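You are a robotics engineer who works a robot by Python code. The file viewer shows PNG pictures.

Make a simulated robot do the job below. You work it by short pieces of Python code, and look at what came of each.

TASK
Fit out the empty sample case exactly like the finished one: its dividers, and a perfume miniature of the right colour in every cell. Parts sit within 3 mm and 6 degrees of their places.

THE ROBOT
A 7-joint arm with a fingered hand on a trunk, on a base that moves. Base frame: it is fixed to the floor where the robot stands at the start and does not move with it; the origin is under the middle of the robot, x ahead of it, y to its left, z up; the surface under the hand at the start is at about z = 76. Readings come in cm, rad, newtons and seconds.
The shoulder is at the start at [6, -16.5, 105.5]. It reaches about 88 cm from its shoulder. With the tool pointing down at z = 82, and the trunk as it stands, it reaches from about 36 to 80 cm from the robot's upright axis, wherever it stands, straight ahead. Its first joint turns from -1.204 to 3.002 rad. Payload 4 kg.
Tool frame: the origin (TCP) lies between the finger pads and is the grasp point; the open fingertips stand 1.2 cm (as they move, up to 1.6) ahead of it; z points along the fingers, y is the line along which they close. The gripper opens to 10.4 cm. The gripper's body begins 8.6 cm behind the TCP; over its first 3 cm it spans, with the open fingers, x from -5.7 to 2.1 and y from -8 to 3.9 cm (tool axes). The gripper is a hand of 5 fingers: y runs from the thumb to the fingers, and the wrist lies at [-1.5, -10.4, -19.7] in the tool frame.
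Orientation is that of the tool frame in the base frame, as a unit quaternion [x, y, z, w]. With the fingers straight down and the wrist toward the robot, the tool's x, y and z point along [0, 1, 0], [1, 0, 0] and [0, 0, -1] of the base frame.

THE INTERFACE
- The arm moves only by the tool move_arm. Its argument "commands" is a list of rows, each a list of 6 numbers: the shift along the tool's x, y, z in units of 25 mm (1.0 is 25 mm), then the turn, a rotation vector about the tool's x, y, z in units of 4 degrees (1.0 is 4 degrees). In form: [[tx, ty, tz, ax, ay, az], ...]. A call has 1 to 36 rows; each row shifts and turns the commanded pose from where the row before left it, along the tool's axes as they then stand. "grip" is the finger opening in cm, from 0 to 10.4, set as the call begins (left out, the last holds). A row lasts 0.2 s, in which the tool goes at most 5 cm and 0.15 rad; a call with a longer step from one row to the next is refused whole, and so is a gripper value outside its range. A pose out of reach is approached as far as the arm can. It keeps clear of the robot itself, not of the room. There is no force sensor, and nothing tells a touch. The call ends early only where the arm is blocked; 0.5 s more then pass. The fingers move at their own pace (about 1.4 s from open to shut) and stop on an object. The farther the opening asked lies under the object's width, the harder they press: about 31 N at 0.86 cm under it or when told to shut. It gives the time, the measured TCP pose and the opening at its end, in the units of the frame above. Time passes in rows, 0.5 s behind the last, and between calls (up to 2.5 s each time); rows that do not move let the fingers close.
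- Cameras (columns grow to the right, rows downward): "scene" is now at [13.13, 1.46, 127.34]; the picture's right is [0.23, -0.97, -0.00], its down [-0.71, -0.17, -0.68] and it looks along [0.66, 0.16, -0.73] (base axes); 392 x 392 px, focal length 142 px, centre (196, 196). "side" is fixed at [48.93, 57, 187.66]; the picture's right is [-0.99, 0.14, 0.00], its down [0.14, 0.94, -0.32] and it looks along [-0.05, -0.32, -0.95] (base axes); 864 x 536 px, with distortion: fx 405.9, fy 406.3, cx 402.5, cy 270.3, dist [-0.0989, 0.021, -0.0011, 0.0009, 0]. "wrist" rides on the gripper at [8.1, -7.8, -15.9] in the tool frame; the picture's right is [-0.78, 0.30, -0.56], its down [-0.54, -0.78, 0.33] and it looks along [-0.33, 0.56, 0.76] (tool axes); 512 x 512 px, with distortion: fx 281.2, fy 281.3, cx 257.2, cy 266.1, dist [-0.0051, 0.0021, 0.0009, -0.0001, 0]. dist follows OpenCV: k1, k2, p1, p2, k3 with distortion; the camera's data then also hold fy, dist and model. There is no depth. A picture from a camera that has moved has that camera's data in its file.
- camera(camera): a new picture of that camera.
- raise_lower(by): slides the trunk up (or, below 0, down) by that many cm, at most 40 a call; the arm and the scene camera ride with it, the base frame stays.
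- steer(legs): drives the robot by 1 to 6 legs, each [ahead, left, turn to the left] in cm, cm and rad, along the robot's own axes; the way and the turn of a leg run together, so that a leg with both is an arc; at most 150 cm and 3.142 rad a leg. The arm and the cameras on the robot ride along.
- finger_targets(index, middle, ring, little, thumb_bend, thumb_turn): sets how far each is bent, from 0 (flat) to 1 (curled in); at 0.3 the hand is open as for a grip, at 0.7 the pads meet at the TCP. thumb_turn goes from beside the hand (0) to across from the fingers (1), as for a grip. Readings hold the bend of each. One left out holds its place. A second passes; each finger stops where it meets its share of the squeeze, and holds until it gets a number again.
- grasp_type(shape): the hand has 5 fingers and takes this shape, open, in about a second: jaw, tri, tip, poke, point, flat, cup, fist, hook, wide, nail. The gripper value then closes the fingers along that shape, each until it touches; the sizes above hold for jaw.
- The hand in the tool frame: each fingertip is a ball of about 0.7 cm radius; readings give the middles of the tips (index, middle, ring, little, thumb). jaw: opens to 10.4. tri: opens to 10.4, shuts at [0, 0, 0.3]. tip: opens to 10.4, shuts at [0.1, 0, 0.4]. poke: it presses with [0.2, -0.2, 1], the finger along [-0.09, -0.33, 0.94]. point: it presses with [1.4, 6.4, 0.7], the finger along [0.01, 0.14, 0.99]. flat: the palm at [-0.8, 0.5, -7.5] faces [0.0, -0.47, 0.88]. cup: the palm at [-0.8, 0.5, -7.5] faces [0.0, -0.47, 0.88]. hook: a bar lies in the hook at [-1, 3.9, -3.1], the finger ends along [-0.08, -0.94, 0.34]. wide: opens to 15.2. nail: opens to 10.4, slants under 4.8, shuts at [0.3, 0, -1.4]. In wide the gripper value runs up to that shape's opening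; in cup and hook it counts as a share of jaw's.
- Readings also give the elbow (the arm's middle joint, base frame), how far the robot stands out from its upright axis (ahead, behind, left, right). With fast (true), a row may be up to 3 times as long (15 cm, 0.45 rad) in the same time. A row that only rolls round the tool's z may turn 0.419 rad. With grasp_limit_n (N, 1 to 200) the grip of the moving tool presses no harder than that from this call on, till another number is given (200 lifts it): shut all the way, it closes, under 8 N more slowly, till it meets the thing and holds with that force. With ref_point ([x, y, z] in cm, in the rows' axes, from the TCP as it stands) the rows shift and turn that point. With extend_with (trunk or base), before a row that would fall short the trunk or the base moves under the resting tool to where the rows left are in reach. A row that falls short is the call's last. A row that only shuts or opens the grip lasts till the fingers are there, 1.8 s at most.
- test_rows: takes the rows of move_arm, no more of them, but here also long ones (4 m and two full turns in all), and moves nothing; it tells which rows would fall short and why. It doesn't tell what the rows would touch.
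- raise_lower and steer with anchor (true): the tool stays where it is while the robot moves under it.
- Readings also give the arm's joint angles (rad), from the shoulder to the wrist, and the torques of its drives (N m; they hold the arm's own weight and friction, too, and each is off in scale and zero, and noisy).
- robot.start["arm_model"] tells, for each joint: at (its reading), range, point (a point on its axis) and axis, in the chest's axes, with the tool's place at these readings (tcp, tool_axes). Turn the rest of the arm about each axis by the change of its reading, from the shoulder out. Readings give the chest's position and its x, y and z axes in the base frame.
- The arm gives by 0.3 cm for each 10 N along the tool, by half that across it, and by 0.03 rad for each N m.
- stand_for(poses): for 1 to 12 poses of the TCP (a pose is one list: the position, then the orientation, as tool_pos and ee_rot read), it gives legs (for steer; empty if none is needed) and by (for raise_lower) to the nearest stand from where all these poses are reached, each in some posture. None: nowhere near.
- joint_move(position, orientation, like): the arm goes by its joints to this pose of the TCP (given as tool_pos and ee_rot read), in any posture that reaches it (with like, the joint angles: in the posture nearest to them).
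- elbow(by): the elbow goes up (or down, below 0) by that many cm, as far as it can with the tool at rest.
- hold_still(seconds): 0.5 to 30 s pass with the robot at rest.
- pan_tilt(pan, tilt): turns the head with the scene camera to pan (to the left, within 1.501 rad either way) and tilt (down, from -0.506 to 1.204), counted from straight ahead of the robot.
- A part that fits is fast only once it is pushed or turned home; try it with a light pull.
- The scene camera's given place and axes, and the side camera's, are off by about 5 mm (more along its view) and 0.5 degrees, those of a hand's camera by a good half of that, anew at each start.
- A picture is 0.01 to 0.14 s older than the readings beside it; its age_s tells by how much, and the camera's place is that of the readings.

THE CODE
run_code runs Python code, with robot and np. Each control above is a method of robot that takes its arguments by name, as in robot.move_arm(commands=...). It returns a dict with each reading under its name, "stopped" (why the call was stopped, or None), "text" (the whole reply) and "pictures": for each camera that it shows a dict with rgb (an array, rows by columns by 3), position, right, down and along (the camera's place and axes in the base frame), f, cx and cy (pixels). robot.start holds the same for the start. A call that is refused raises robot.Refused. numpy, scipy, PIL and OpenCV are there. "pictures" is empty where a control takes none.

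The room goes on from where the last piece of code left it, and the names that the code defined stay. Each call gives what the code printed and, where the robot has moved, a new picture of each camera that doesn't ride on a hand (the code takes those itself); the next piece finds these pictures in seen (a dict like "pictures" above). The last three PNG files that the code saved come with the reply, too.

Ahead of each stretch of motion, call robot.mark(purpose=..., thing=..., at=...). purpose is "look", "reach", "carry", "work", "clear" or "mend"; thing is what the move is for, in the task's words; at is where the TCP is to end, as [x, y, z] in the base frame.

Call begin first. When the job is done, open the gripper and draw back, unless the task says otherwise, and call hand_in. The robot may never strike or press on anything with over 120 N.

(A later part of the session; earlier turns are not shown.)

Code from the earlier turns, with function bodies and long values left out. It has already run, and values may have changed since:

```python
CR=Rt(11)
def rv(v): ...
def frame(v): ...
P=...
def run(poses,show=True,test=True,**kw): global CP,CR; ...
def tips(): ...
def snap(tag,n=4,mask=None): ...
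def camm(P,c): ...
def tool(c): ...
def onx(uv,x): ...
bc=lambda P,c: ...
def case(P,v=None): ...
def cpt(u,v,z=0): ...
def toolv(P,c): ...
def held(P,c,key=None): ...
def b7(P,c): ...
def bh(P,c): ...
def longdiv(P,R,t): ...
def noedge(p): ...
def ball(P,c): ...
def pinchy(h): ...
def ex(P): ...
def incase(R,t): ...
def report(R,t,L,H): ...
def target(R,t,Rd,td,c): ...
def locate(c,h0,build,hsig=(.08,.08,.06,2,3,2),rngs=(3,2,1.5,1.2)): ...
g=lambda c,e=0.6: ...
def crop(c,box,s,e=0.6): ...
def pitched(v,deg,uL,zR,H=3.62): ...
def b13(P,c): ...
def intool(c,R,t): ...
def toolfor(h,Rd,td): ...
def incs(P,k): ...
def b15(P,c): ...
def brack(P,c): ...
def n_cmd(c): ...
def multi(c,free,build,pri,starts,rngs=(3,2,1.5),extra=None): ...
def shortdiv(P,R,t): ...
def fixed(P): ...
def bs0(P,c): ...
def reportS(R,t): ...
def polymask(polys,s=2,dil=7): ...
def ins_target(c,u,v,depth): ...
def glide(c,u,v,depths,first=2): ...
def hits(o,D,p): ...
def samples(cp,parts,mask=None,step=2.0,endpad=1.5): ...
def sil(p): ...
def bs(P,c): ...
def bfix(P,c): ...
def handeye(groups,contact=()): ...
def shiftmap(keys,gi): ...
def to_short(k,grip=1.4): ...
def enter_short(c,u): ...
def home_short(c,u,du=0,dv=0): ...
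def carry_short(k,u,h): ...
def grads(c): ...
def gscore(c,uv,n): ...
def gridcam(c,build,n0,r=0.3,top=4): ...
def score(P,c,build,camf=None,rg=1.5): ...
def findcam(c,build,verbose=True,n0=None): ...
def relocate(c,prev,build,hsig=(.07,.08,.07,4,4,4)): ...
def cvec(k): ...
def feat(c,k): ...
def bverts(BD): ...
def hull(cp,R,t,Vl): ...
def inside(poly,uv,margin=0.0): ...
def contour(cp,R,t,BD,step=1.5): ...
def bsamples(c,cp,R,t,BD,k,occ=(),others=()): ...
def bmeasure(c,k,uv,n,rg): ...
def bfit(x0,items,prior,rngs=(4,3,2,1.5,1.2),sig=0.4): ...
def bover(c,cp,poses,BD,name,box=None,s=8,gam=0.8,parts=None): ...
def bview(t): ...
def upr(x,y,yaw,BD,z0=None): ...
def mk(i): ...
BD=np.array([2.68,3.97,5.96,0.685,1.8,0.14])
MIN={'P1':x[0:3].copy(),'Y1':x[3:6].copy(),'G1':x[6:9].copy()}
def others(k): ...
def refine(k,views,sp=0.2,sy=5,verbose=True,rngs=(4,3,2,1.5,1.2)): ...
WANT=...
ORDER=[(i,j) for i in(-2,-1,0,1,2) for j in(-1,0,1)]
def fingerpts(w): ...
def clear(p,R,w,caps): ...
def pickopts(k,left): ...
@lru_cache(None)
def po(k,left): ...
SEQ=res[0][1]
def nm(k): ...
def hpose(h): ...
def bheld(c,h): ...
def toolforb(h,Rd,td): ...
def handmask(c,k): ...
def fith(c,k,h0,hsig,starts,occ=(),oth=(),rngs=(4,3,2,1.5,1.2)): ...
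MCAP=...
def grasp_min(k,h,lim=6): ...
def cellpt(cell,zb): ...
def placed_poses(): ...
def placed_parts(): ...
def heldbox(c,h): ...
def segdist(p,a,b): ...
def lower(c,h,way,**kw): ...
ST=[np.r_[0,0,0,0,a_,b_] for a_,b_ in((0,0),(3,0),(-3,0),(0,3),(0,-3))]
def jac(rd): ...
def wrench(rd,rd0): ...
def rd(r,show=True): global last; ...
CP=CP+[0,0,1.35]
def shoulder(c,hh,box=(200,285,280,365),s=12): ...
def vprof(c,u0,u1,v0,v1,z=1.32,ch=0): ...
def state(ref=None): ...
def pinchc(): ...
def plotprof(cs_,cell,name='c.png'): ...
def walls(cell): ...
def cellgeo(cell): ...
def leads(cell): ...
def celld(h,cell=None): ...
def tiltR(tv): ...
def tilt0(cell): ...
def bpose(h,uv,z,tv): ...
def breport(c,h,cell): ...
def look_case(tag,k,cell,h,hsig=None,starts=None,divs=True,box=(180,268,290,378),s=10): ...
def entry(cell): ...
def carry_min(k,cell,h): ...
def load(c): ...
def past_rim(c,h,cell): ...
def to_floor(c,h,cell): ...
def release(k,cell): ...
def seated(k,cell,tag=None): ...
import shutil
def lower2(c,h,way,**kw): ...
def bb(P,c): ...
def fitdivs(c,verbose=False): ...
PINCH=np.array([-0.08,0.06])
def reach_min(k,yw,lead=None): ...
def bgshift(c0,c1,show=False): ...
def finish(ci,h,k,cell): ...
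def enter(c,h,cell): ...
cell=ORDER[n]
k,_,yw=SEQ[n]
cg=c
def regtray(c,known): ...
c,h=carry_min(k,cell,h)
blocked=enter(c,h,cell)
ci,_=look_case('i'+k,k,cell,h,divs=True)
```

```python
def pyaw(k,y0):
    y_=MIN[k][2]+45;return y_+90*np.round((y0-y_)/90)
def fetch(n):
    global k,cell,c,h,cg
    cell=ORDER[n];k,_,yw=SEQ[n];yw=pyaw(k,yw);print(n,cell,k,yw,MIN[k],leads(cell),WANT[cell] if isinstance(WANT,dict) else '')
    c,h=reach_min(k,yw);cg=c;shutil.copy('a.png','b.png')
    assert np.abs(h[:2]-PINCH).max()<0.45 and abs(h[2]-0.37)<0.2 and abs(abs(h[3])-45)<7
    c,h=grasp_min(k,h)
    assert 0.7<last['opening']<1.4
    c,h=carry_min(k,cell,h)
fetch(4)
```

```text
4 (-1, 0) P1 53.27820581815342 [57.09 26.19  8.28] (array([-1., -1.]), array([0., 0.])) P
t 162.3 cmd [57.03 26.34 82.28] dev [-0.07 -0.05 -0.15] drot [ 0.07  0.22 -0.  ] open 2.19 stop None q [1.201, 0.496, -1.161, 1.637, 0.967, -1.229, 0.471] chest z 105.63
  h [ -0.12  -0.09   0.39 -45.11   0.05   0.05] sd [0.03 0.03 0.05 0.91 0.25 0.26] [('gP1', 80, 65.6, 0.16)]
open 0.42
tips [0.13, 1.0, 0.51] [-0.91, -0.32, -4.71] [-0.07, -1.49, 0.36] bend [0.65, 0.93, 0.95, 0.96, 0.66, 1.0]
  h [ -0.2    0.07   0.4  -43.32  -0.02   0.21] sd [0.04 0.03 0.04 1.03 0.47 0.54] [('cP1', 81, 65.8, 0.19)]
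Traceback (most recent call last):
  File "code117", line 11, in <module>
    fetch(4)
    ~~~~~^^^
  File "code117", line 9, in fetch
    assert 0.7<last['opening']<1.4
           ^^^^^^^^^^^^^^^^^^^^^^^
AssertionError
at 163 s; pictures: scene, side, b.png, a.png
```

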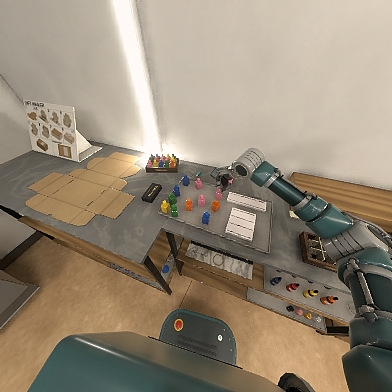

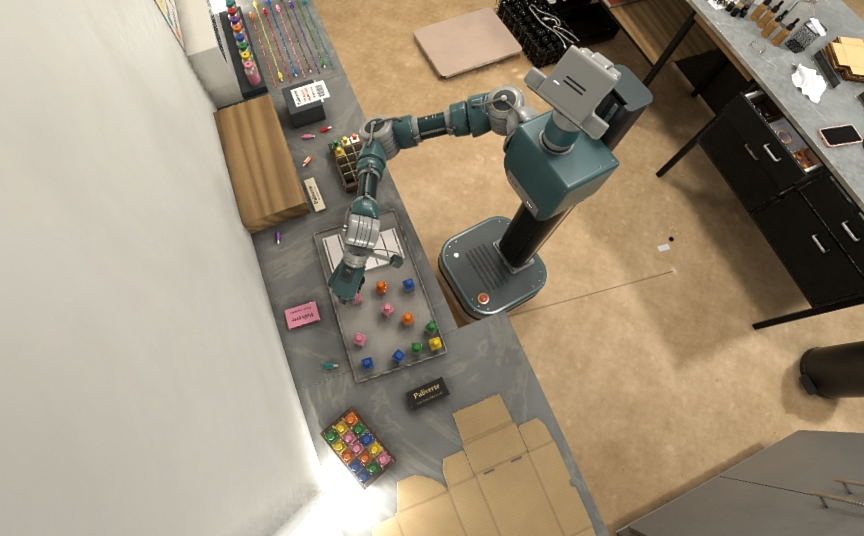

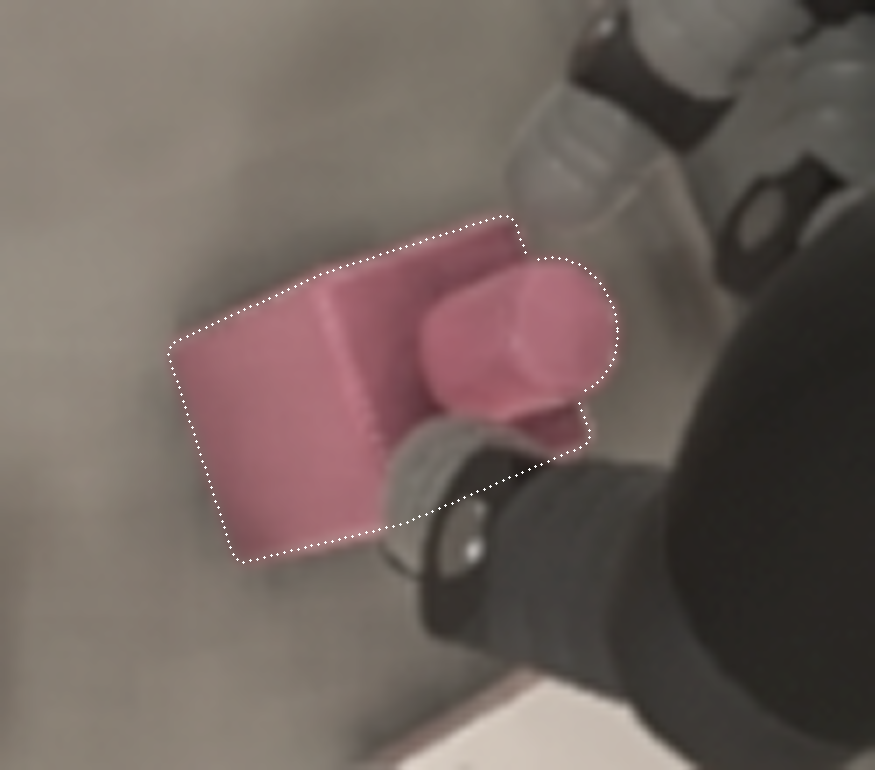

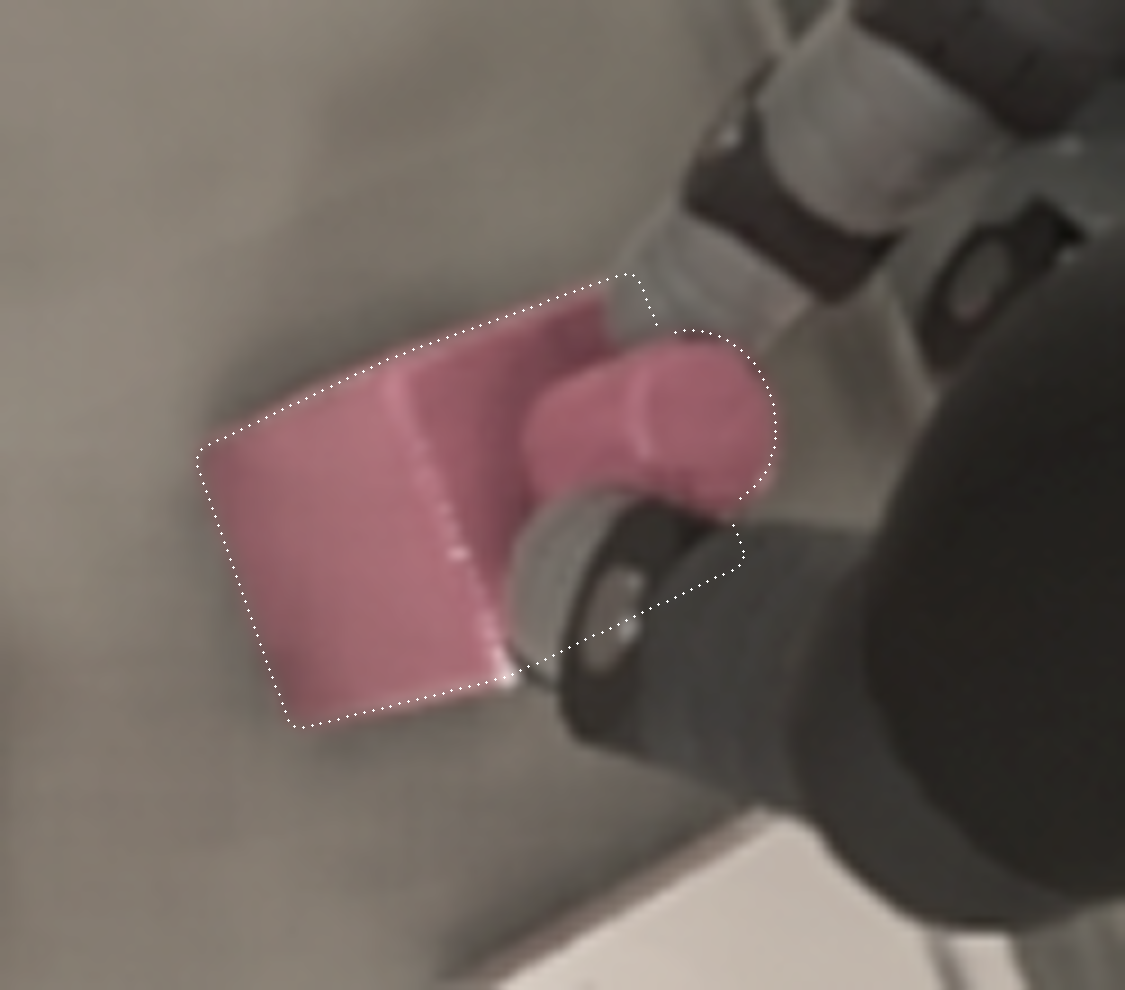

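```python
def grasp_min(k,h,lim=6):
    d=np.array([h[1]-PINCH[1],h[0]-PINCH[0],0]);d=np.where(np.abs(d)>0.08,d,0)
    n_=1 if not d.any() else 4
    if np.abs(d).max()>0.24:
        run([(CP+CR@d,CR)],test=False,show=False);d=d*0;n_=1
    run([(CP+CR@d,CR)]*n_,grip=0,grasp_limit_n=lim,test=False,show=False);print('open',last['opening'],'t',last['time_s']);tips()
    c=snap('c'+k,mask=MCAP);P['n_'+c['tag']]=n_cmd(c)*0.6
    h2=fith(c,k,np.r_[PINCH,h[2:]],np.array([.15,.15,.04,6,2,2]),[np.zeros(6)],oth=others(k))
    return c,h2
def pinched():
    f_=np.array(last['fingertips']);return 2.2<f_[0][1]-f_[4][1]<2.6
c=snap('c2'+k,mask=MCAP);P['n_'+c['tag']]=n_cmd(c)*0.6
h=fith(c,k,h,np.array([.15,.15,.04,6,2,2]),[np.zeros(6)],oth=others(k))
bover(c,camm(P,c),[bheld(c,h)],BD,'b.png',(175,270,300,380),7)
assert pinched() and abs(h[0]+0.2)<0.15
c,h=carry_min(k,cell,h)
```

```text
h [ -0.21   0.08   0.4  -43.15  -0.16   0.1 ] sd [0.04 0.03 0.04 1.05 0.45 0.52] [('c2P1', 81, 66.3, 0.15)]
near False True
t 167.9 cmd [ 54.7  -21.61  87.14] dev [-0.01  0.07 -0.09] drot [-0.06 -0.03  0.07] open 0.56 stop None q [0.845, 1.703, -0.904, 1.684, 2.19, -1.096, -0.71] chest z 105.47
open 0.56
tips [0.11, 0.92, 0.55] [-0.82, -0.15, -5.79] [0.02, -1.35, 0.28] bend [0.66, 1.0, 1.0, 1.0, 0.65, 1.0]
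  cam score 335 [-0.16  0.07 -0.04  0.6  -0.08 -0.28] tool-cmd [-0.09  0.12 -0.03]
  h [ -0.2    0.07   0.42 -44.52  -0.89   3.  ] sd [0.04 0.03 0.05 1.13 0.45 0.53] [('hP1', 83, 64.5, 0.13)]
  foot in cell [0.04 0.32 2.2 ] cap [-0.45 -0.55  8.08] lean(u,v),yaw [-4.65 -8.42 -1.15] cell size [2.87 2.87]
at 168 s; pictures: scene, side, b.png, a.png
```

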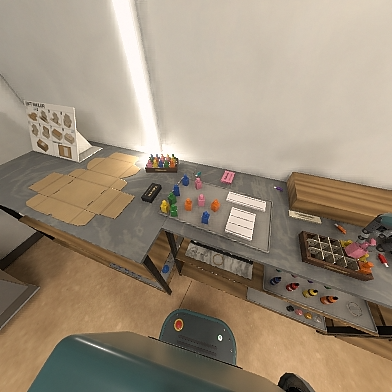

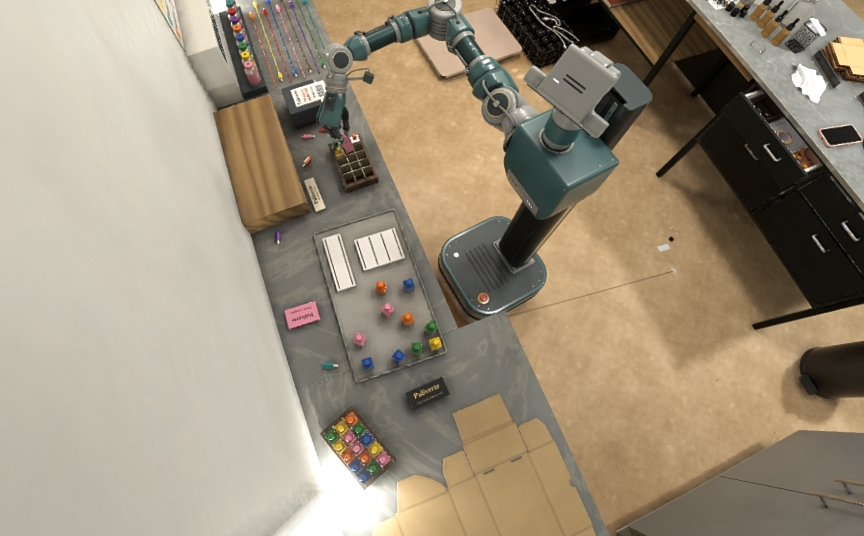

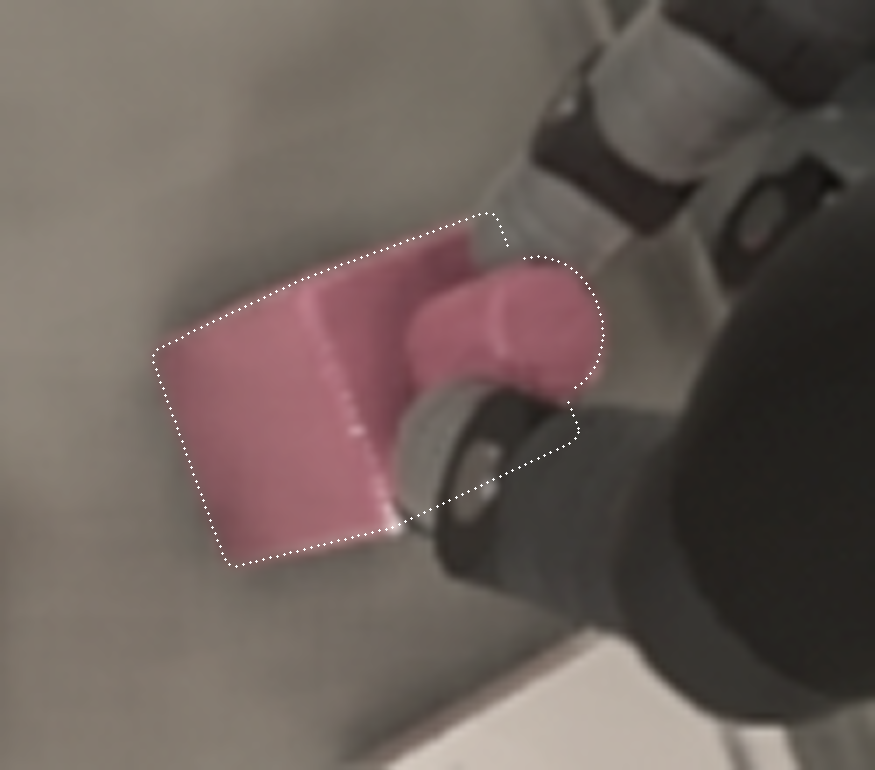

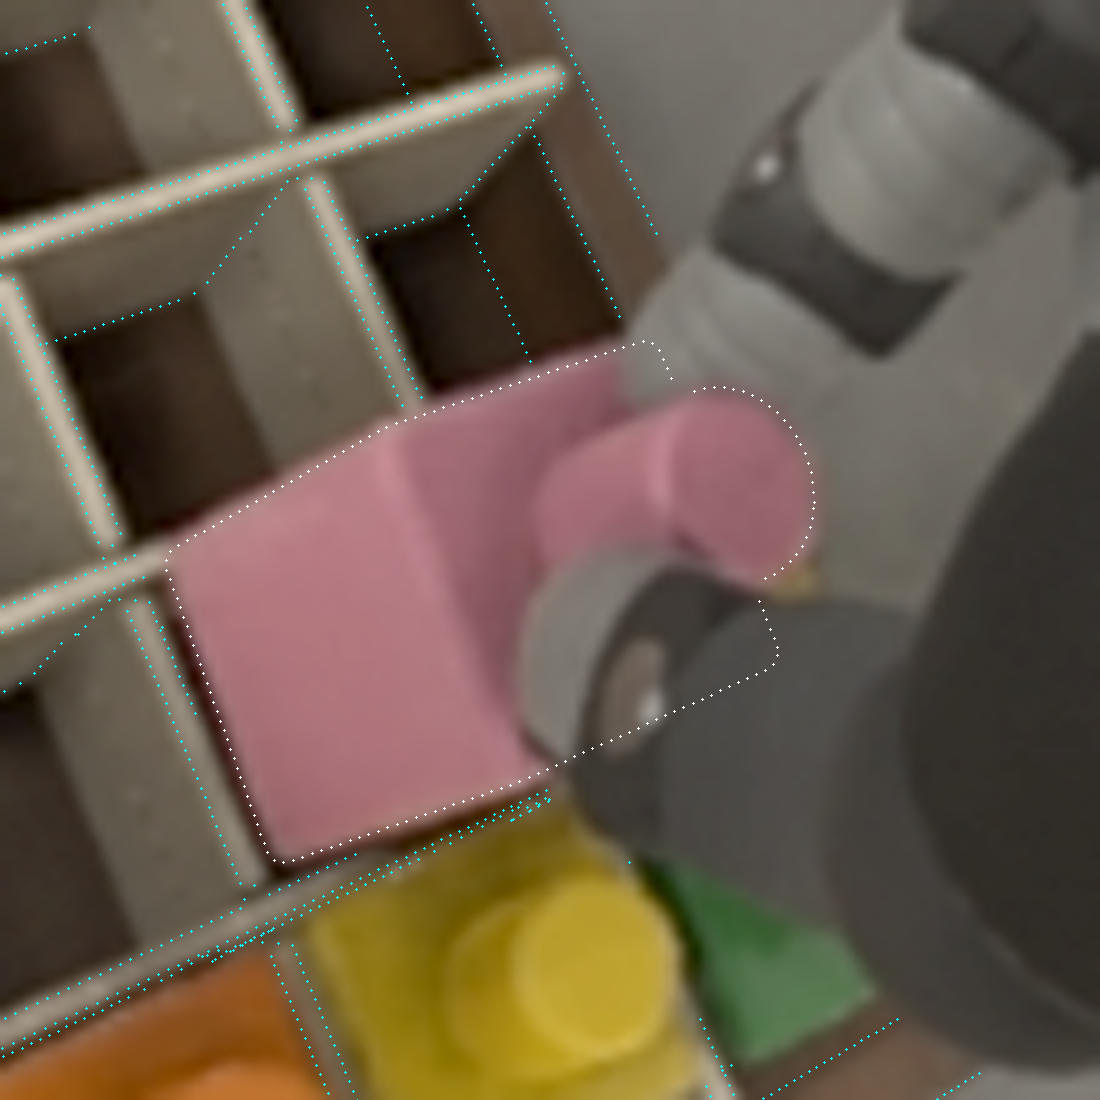

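```python
blocked=enter(c,h,cell);print(blocked)
ci,_=look_case('i'+k,k,cell,h,divs=True);print(walls(cell))
```

```text
load [-2.67 -2.13  2.25] dz 0.03 tips moved [0. 0. 0.] [0. 0. 0.] t 169.4
False
  cam score 343 [-0.18  0.01 -0.01  0.26  0.19 -0.11] tool-cmd [-0.15  0.07 -0.02]
  foot in cell [-0.08 -0.01  0.72] cap [-0.43 -0.34  6.66] lean(u,v),yaw [-3.32 -3.16 -0.09] cell size [2.88 2.91]
[[-4.52 -1.64]
 [-1.43  1.48]]
at 169 s; pictures: scene, side, a.png
```

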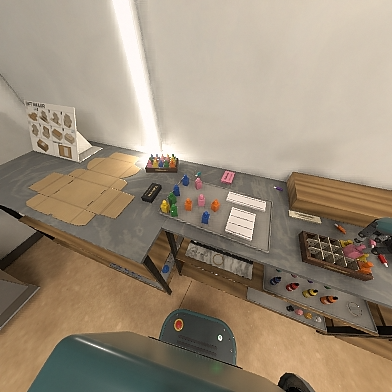

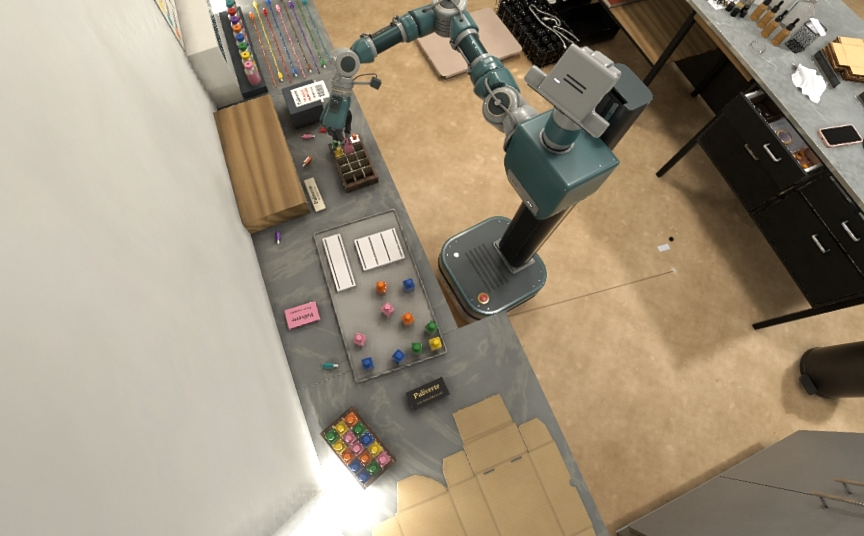

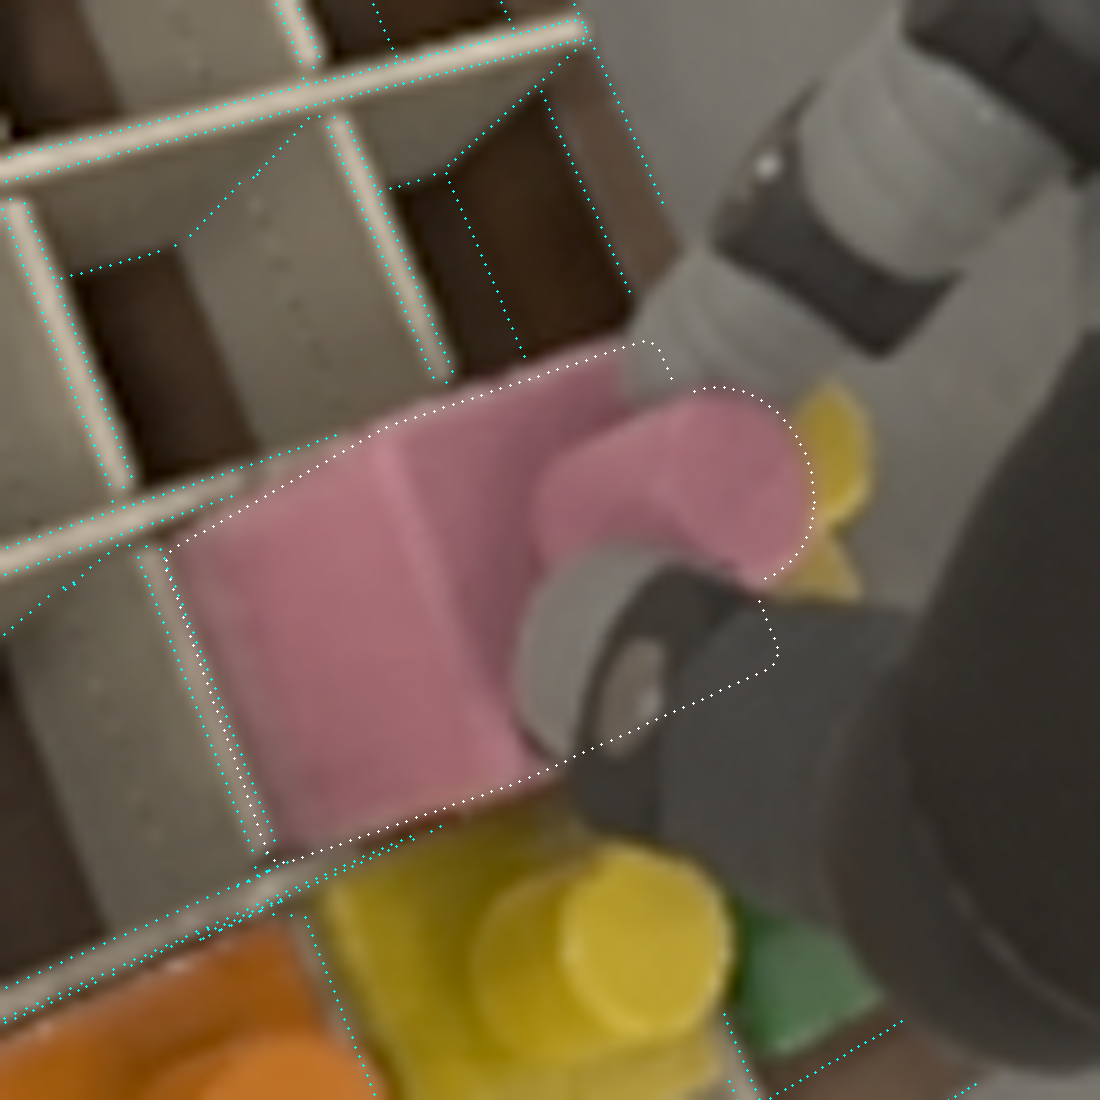

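```python
ok=finish(ci,h,k,cell)
```

```text
load [0.73 1.33 2.18] dz -0.04 tips moved [0. 0. 0.] [0. 0. 0.] t 170.6
  cam score 341 [-0.08  0.12 -0.05  0.39  0.06 -0.25] tool-cmd [-0.13 -0.03 -0.08]
  seated (u,v,z,yaw) [-0.05 -0.    0.05 -0.17] [0.02 0.08 0.1  1.49] [('rP1', 34, 23.2, 0.13)]
at 172 s; pictures: scene, side, b.png
```

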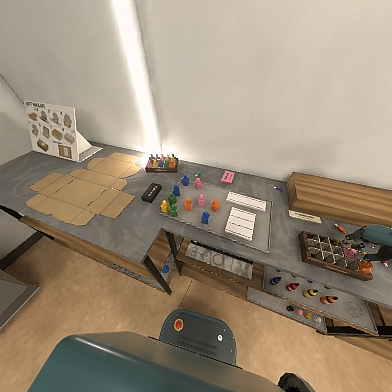

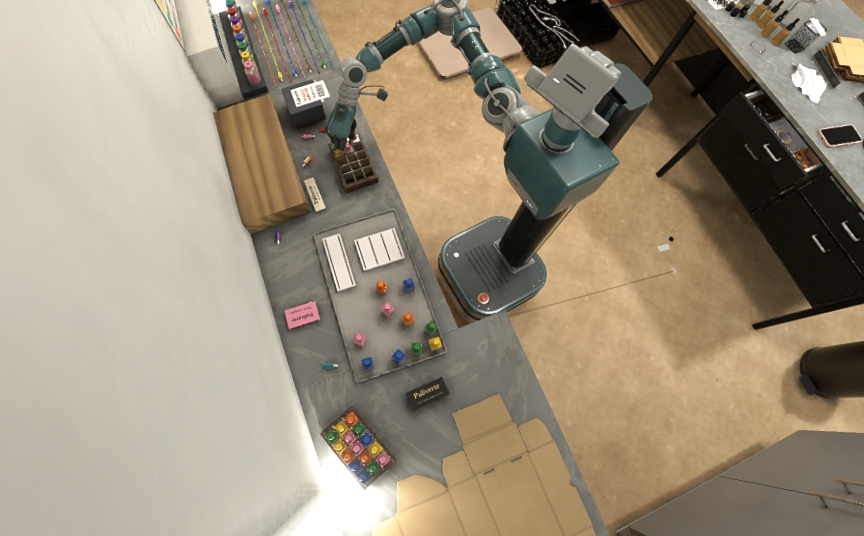

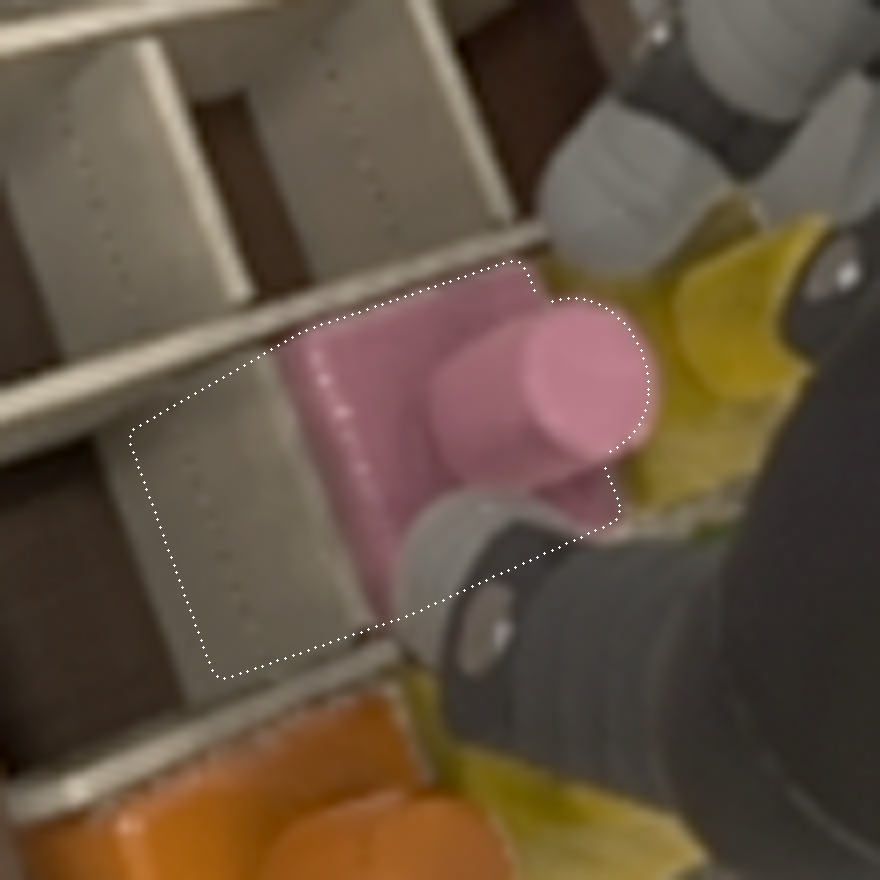

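```python
def fetch(n):
    global k,cell,c,h,cg
    cell=ORDER[n];k,_,yw=SEQ[n];yw=pyaw(k,yw);print(n,cell,k,yw,MIN[k],leads(cell),WANT[cell])
    c,h=reach_min(k,yw);cg=c;shutil.copy('a.png','b.png')
    assert np.abs(h[:2]-PINCH).max()<0.45 and abs(h[2]-0.37)<0.2 and abs(abs(h[3])-45)<7
    c,h=grasp_min(k,h)
    assert pinched()
    c,h=carry_min(k,cell,h)
print(SEQ)
fetch(5)
```

```text
[('G1', np.float64(1.087044601186593), np.float64(24.11338035597791)), ('Y1', np.float64(1.0761766655352665), np.float64(95.14700033942007)), ('O2', np.float64(1.1317532729469304), np.float64(37.525981884079144)), ('Y2', np.float64(0.97499896135609), np.float64(61.25696193644196)), ('P1', np.float64(1.1842606860605114), np.float64(53.27820581815342)), ('G3', np.float64(0.9617274112083853), np.float64(35.08270176741647)), ('O1', np.float64(1.1099544521826599), np.float64(30.986335654797955)), ('P2', np.float64(1.142911999226286), np.float64(75.12640023211424)), ('B1', np.float64(1.1977437129524888), np.float64(58.67688611425334)), ('B2', np.float64(1.1182562094627742), np.float64(82.52313716116772)), ('O3', np.float64(1.1713773279740793), np.float64(66.58680160777615)), ('Y3', np.float64(1.1880360994340022), np.float64(54.41082983020071)), ('B3', np.float64(1.167966218566373), np.float64(48.38986556991193)), ('G2', np.float64(1.0973307504805458), np.float64(88.80077485583621)), ('P3', np.float64(1.0603505269516602), np.float64(16.10515808549809))]
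5 (-1, 1) G3 35.08353241329307 [42.69 42.47 80.08] (array([1., 0.]), array([ 0., -1.])) G
t 177.4 cmd [42.68 42.63 82.28] dev [ 0.01  0.02 -0.05] drot [-0.    0.   -0.11] open 2.36 stop None q [1.295, -0.028, -1.37, 1.529, 0.672, -1.531, 1.194] chest z 105.5
  h [-0.17  0.03  0.36 46.05  0.09  0.09] sd [0.04 0.04 0.06 1.68 0.28 0.29] [('gG3', 81, 35.4, 0.17)]
open 0.72 t 179.3
tips [0.02, 1.16, 0.49] [-0.78, -0.3, -5.64] [0.04, -1.39, 0.3] bend [0.66, 0.99, 1.0, 1.0, 0.66, 1.0]
  h [-0.11  0.05  0.36 47.15 -0.31  0.47] sd [0.06 0.05 0.04 1.94 0.88 0.96] [('cG3', 79, 30.8, 0.19)]
near True False
t 185.2 cmd [ 50.66 -21.36  87.09] dev [-0.03  0.02 -0.1 ] drot [-0.02  0.09 -0.07] open 0.6 stop None q [1.136, 1.855, -1.154, 2.033, 1.845, -0.974, -0.506] chest z 105.28
open 0.6
tips [0.08, 1.02, 0.43] [-0.79, -0.2, -5.85] [0.05, -1.3, 0.27] bend [0.66, 1.0, 1.0, 1.0, 0.67, 1.0]
  cam score 349 [-0.12  0.17  0.11  0.51  0.2  -0.13] tool-cmd [-0.13  0.05 -0.11]
  h [-0.19  0.09  0.34 44.71  1.23  0.08] sd [0.04 0.04 0.05 1.25 0.55 0.6 ] [('hG3', 80, 53.8, 0.18)]
  foot in cell [0.1  0.44 1.93] cap [0.75 0.35 7.86] lean(u,v),yaw [ 6.28 -0.64 -2.64] cell size [2.94 2.87]
at 185 s; pictures: scene, side, b.png, a.png
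```

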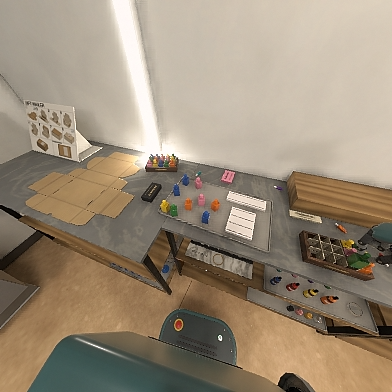

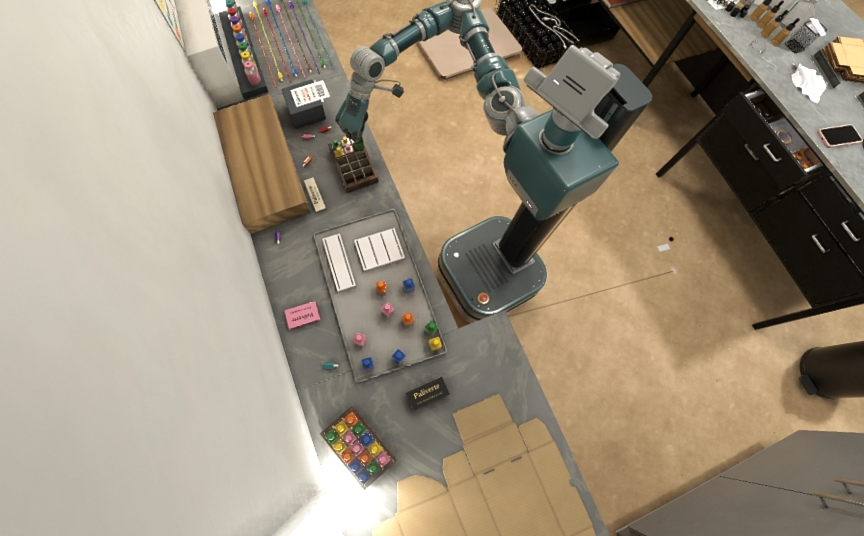

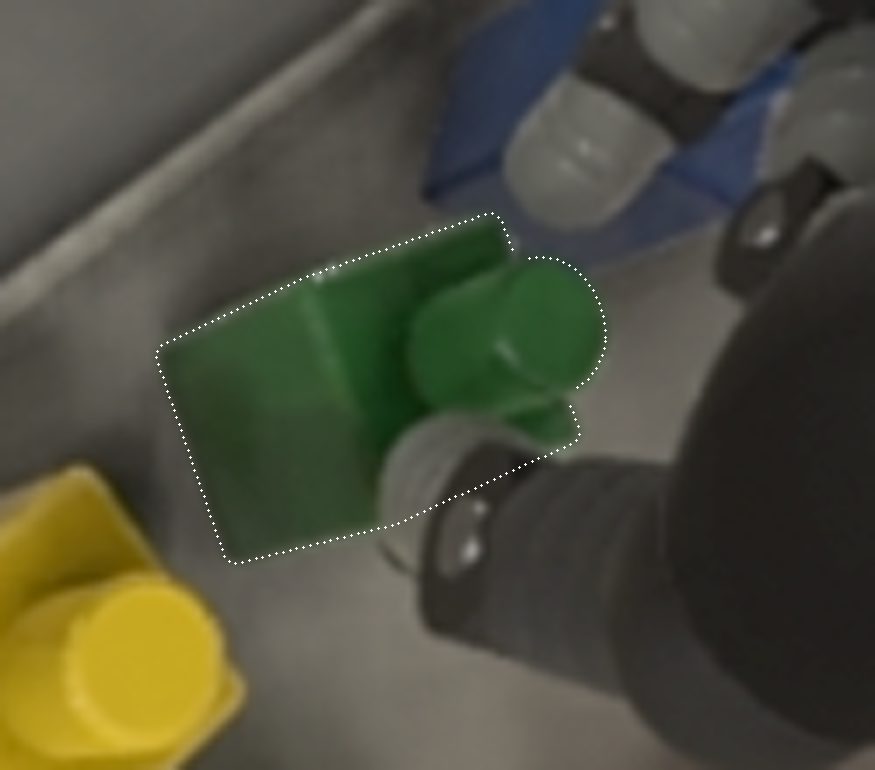

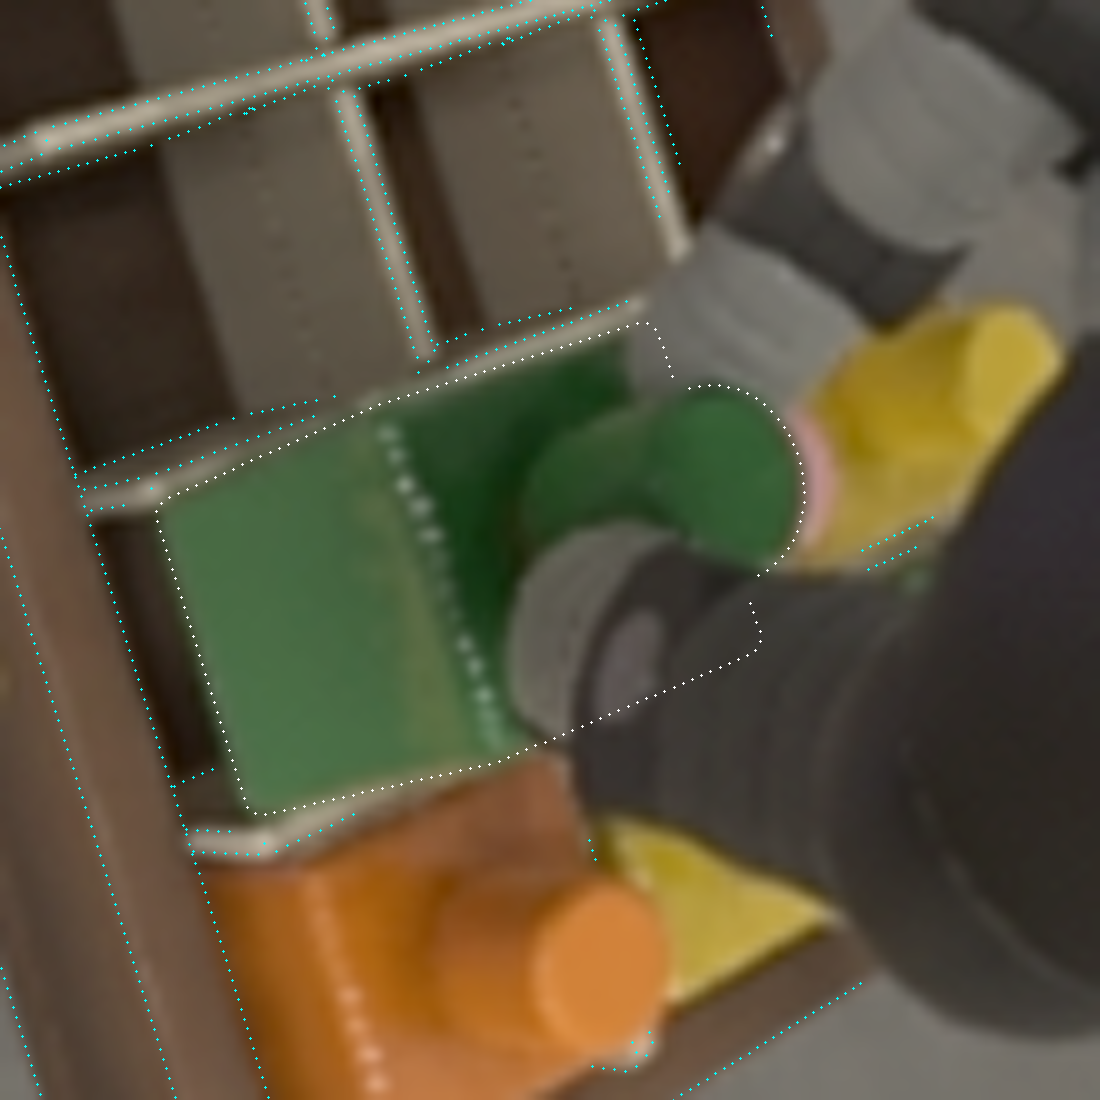

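```python
blocked=enter(c,h,cell);print(blocked)
ci,hi=look_case('i'+k,k,cell,h,[.05,.05,.03,2,1.5,1.5],ST[:1]);print(walls(cell))
```

```text
load [ 1.17 -0.3  -1.38] dz -0.12 tips moved [-0.01  0.02  0.07] [-0.02  0.05  0.  ] t 186.7
False
  cam score 355 [-0.11  0.07 -0.15  0.35  0.02 -0.14] tool-cmd [-0.11 -0.02 -0.1 ]
  h [-0.17  0.06  0.35 45.39  1.97  0.91] sd [0.03 0.03 0.03 1.08 0.46 0.49] [('iG3', 83, 54.7, 0.17)]
  foot in cell [-0.04 -0.01  0.74] cap [ 0.34 -0.1   6.69] lean(u,v),yaw [ 3.62 -0.85  0.56] cell size [2.94 2.9 ]
[[-4.51 -1.57]
 [ 1.65  4.55]]
at 187 s; pictures: scene, side, a.png
```

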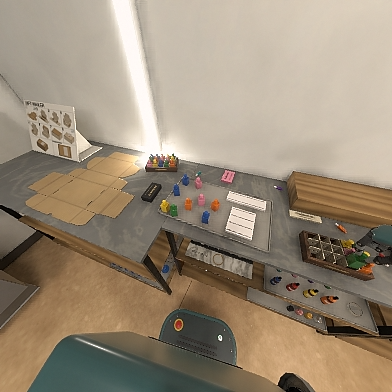

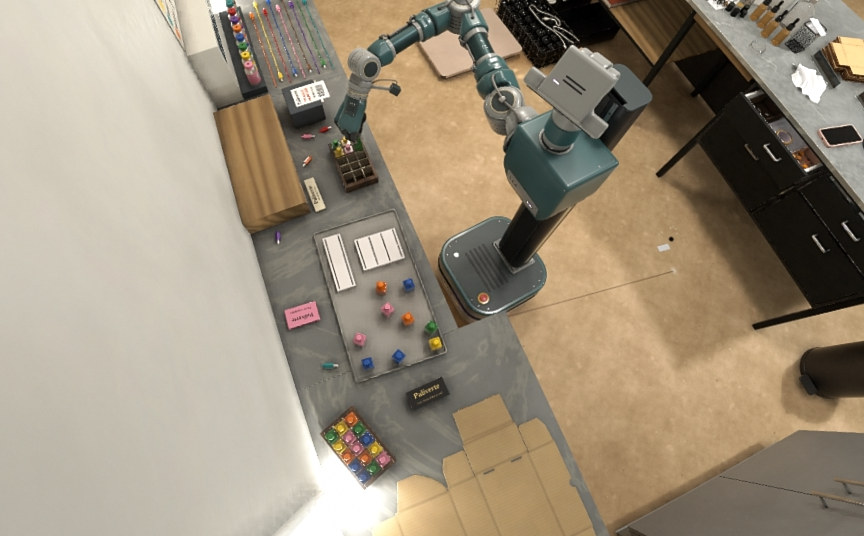

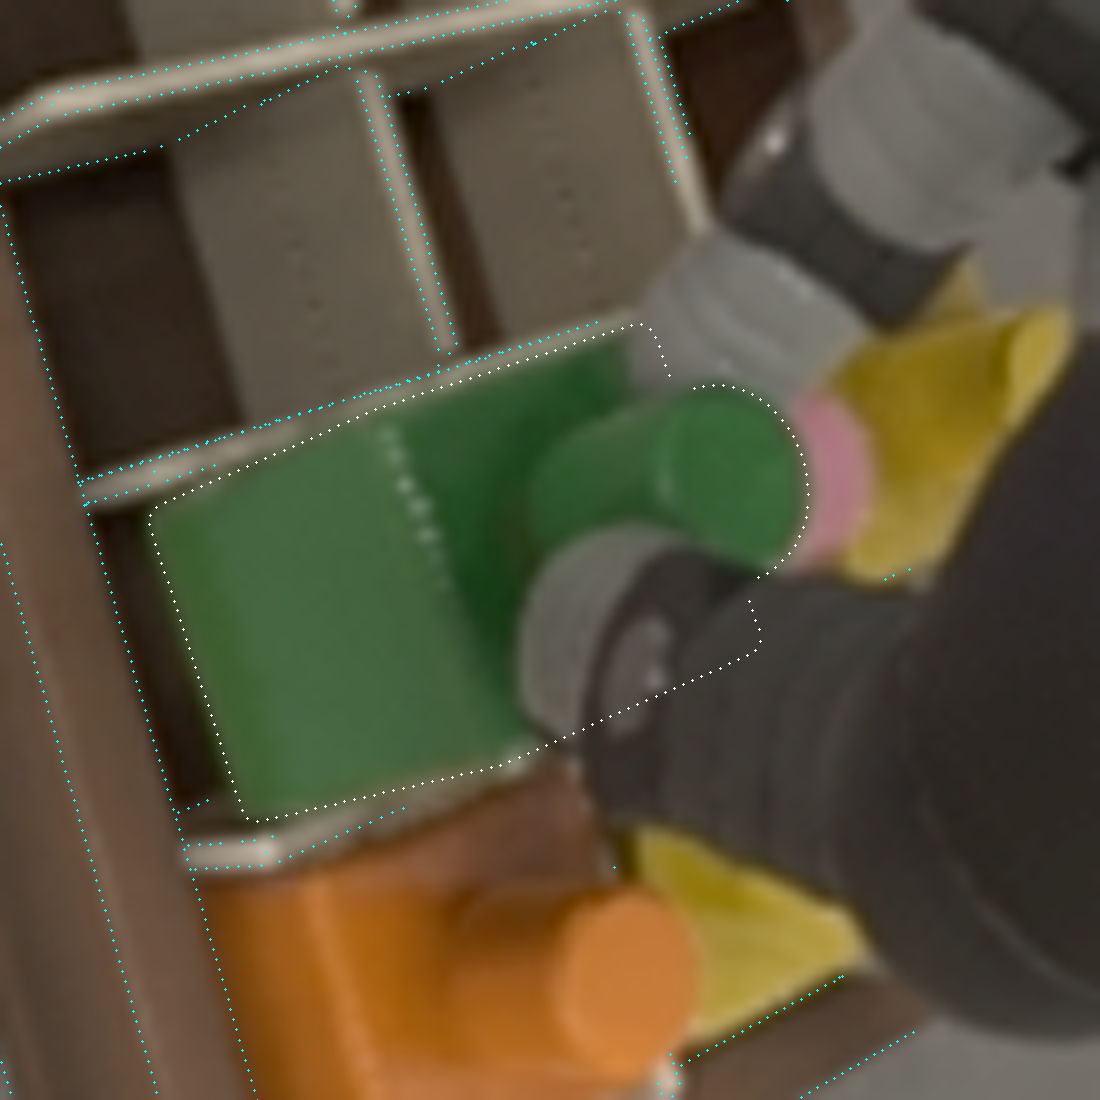

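```python
h=hi;ok=finish(ci,h,k,cell)
```

```text
load [ 2.07  0.98 -0.95] dz 0.07 tips moved [0. 0. 0.] [0. 0. 0.] t 188.0
  load [2.26 0.65 0.51] dz 0.19 tips moved [0. 0. 0.] [0. 0. 0.] t 189.1
  cam score 337 [-0.12  0.16  0.05  0.14  0.26 -0.25] tool-cmd [-0.11 -0.   -0.03]
  seated (u,v,z,yaw) [-0.02 -0.    0.05  0.3 ] [0.02 0.07 0.09 1.26] [('rG3', 49, 31.4, 0.15)]
at 191 s; pictures: scene, side, b.png
```

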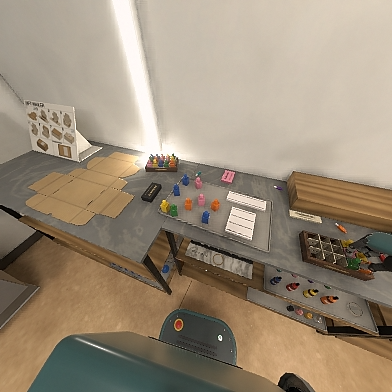

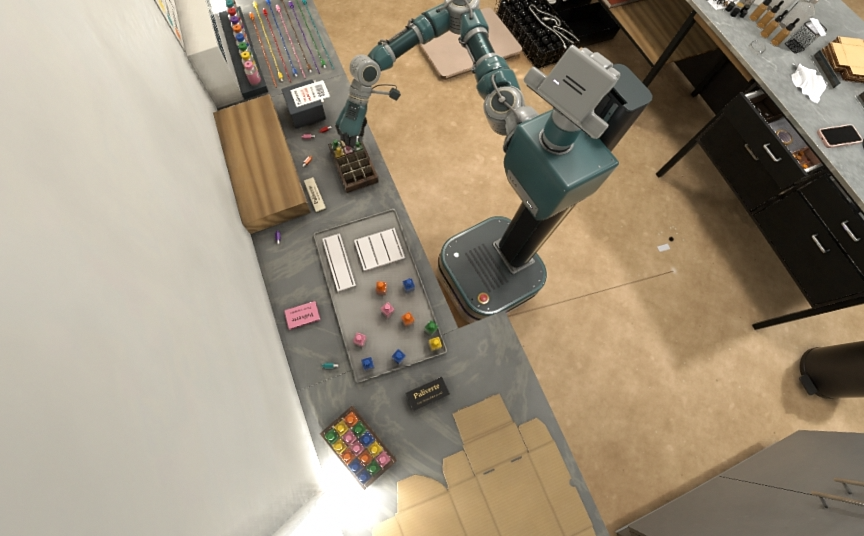

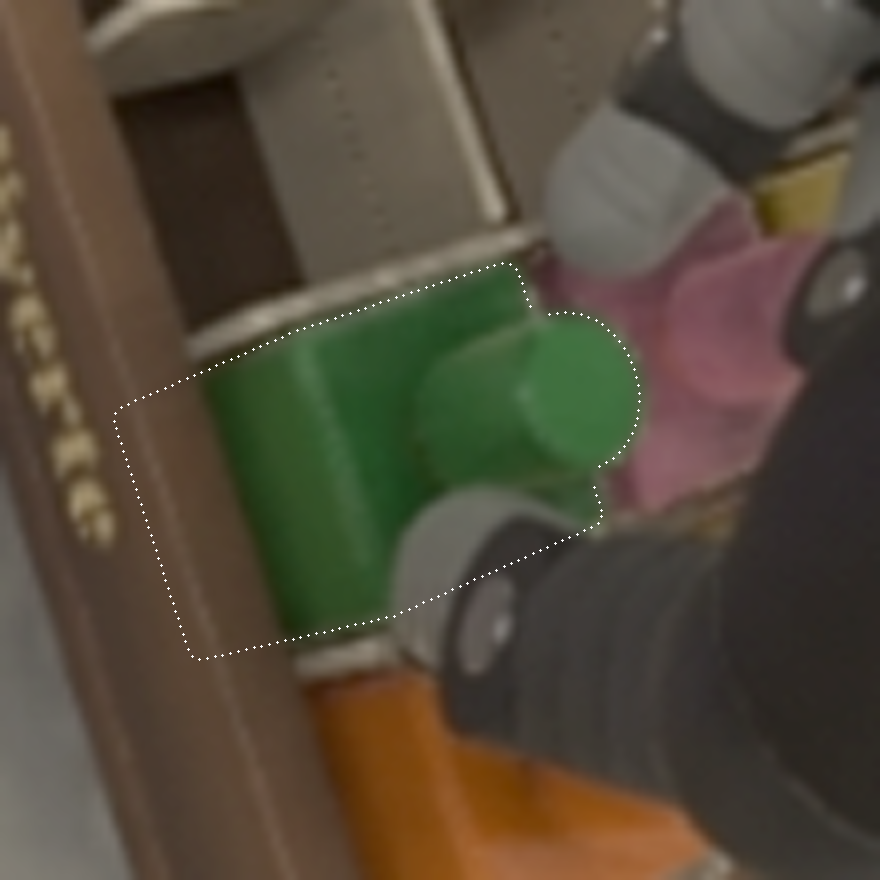

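```python
P['case'][0]+=0.1;Rc,tc=frame(P['case'])
def fetch(n):
    global k,cell,c,h,cg
    cell=ORDER[n];k,_,yw=SEQ[n];yw=pyaw(k,yw);print(n,cell,k,yw,MIN[k],leads(cell),WANT[cell])
    c,h=reach_min(k,yw);cg=c;shutil.copy('a.png','b.png')
    assert np.abs(h[:2]-PINCH).max()<0.45 and abs(h[2]-0.37)<0.2 and abs(abs(h[3])-45)<7
    c,h=grasp_min(k,h)
    assert pinched()
    h[4:]+=[0.5,1.0]
    c,h=carry_min(k,cell,h)
fetch(6)
```

```text
6 (0, -1) O1 30.986335654797955 [49.71 24.37 75.99] (array([-1.,  0.]), array([0., 1.])) O
t 194.6 cmd [49.7  24.53 82.28] dev [ 0.25 -0.08  0.08] drot [-0.1   0.06 -0.06] open 2.01 stop None q [1.251, 0.511, -1.304, 1.951, 0.752, -1.51, 1.147] chest z 105.47
  h [-0.27  0.07  0.34 45.01 -0.11 -0.04] sd [0.03 0.03 0.05 0.82 0.25 0.25] [('gO1', 82, 75.0, 0.14)]
open 0.67 t 195.9
tips [0.08, 1.13, 0.49] [-0.9, -0.39, -5.18] [0.03, -1.29, 0.29] bend [0.66, 0.96, 0.98, 0.99, 0.66, 1.0]
  h [-0.11 -0.03  0.36 46.1   0.96  0.43] sd [0.04 0.03 0.04 0.88 0.39 0.46] [('cO1', 81, 77.1, 0.11)]
near False True
t 200.3 cmd [ 56.65 -18.13  87.11] dev [ 0.05 -0.07 -0.08] drot [0.05 0.11 0.25] open 0.73 stop None q [1.019, 1.686, -1.082, 1.763, 2.159, -0.915, -0.728] chest z 105.5
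open 0.73
tips [0.11, 1.14, 0.42] [-0.86, -0.29, -5.98] [0.03, -1.29, 0.29] bend [0.66, 1.0, 1.0, 1.0, 0.66, 1.0]
  cam score 319 [ 0.07  0.1  -0.07  0.48 -0.08 -0.3 ] tool-cmd [ 0.05  0.02 -0.13]
  h [-0.12 -0.09  0.37 45.39  0.16  1.1 ] sd [0.04 0.03 0.04 0.89 0.4  0.45] [('hO1', 81, 73.4, 0.11)]
  foot in cell [ 0.04 -0.36  1.96] cap [-0.75 -0.23  7.87] lean(u,v),yaw [-7.59  1.26 -0.71] cell size [2.84 2.92]
at 200 s; pictures: scene, side, b.png, a.png
```

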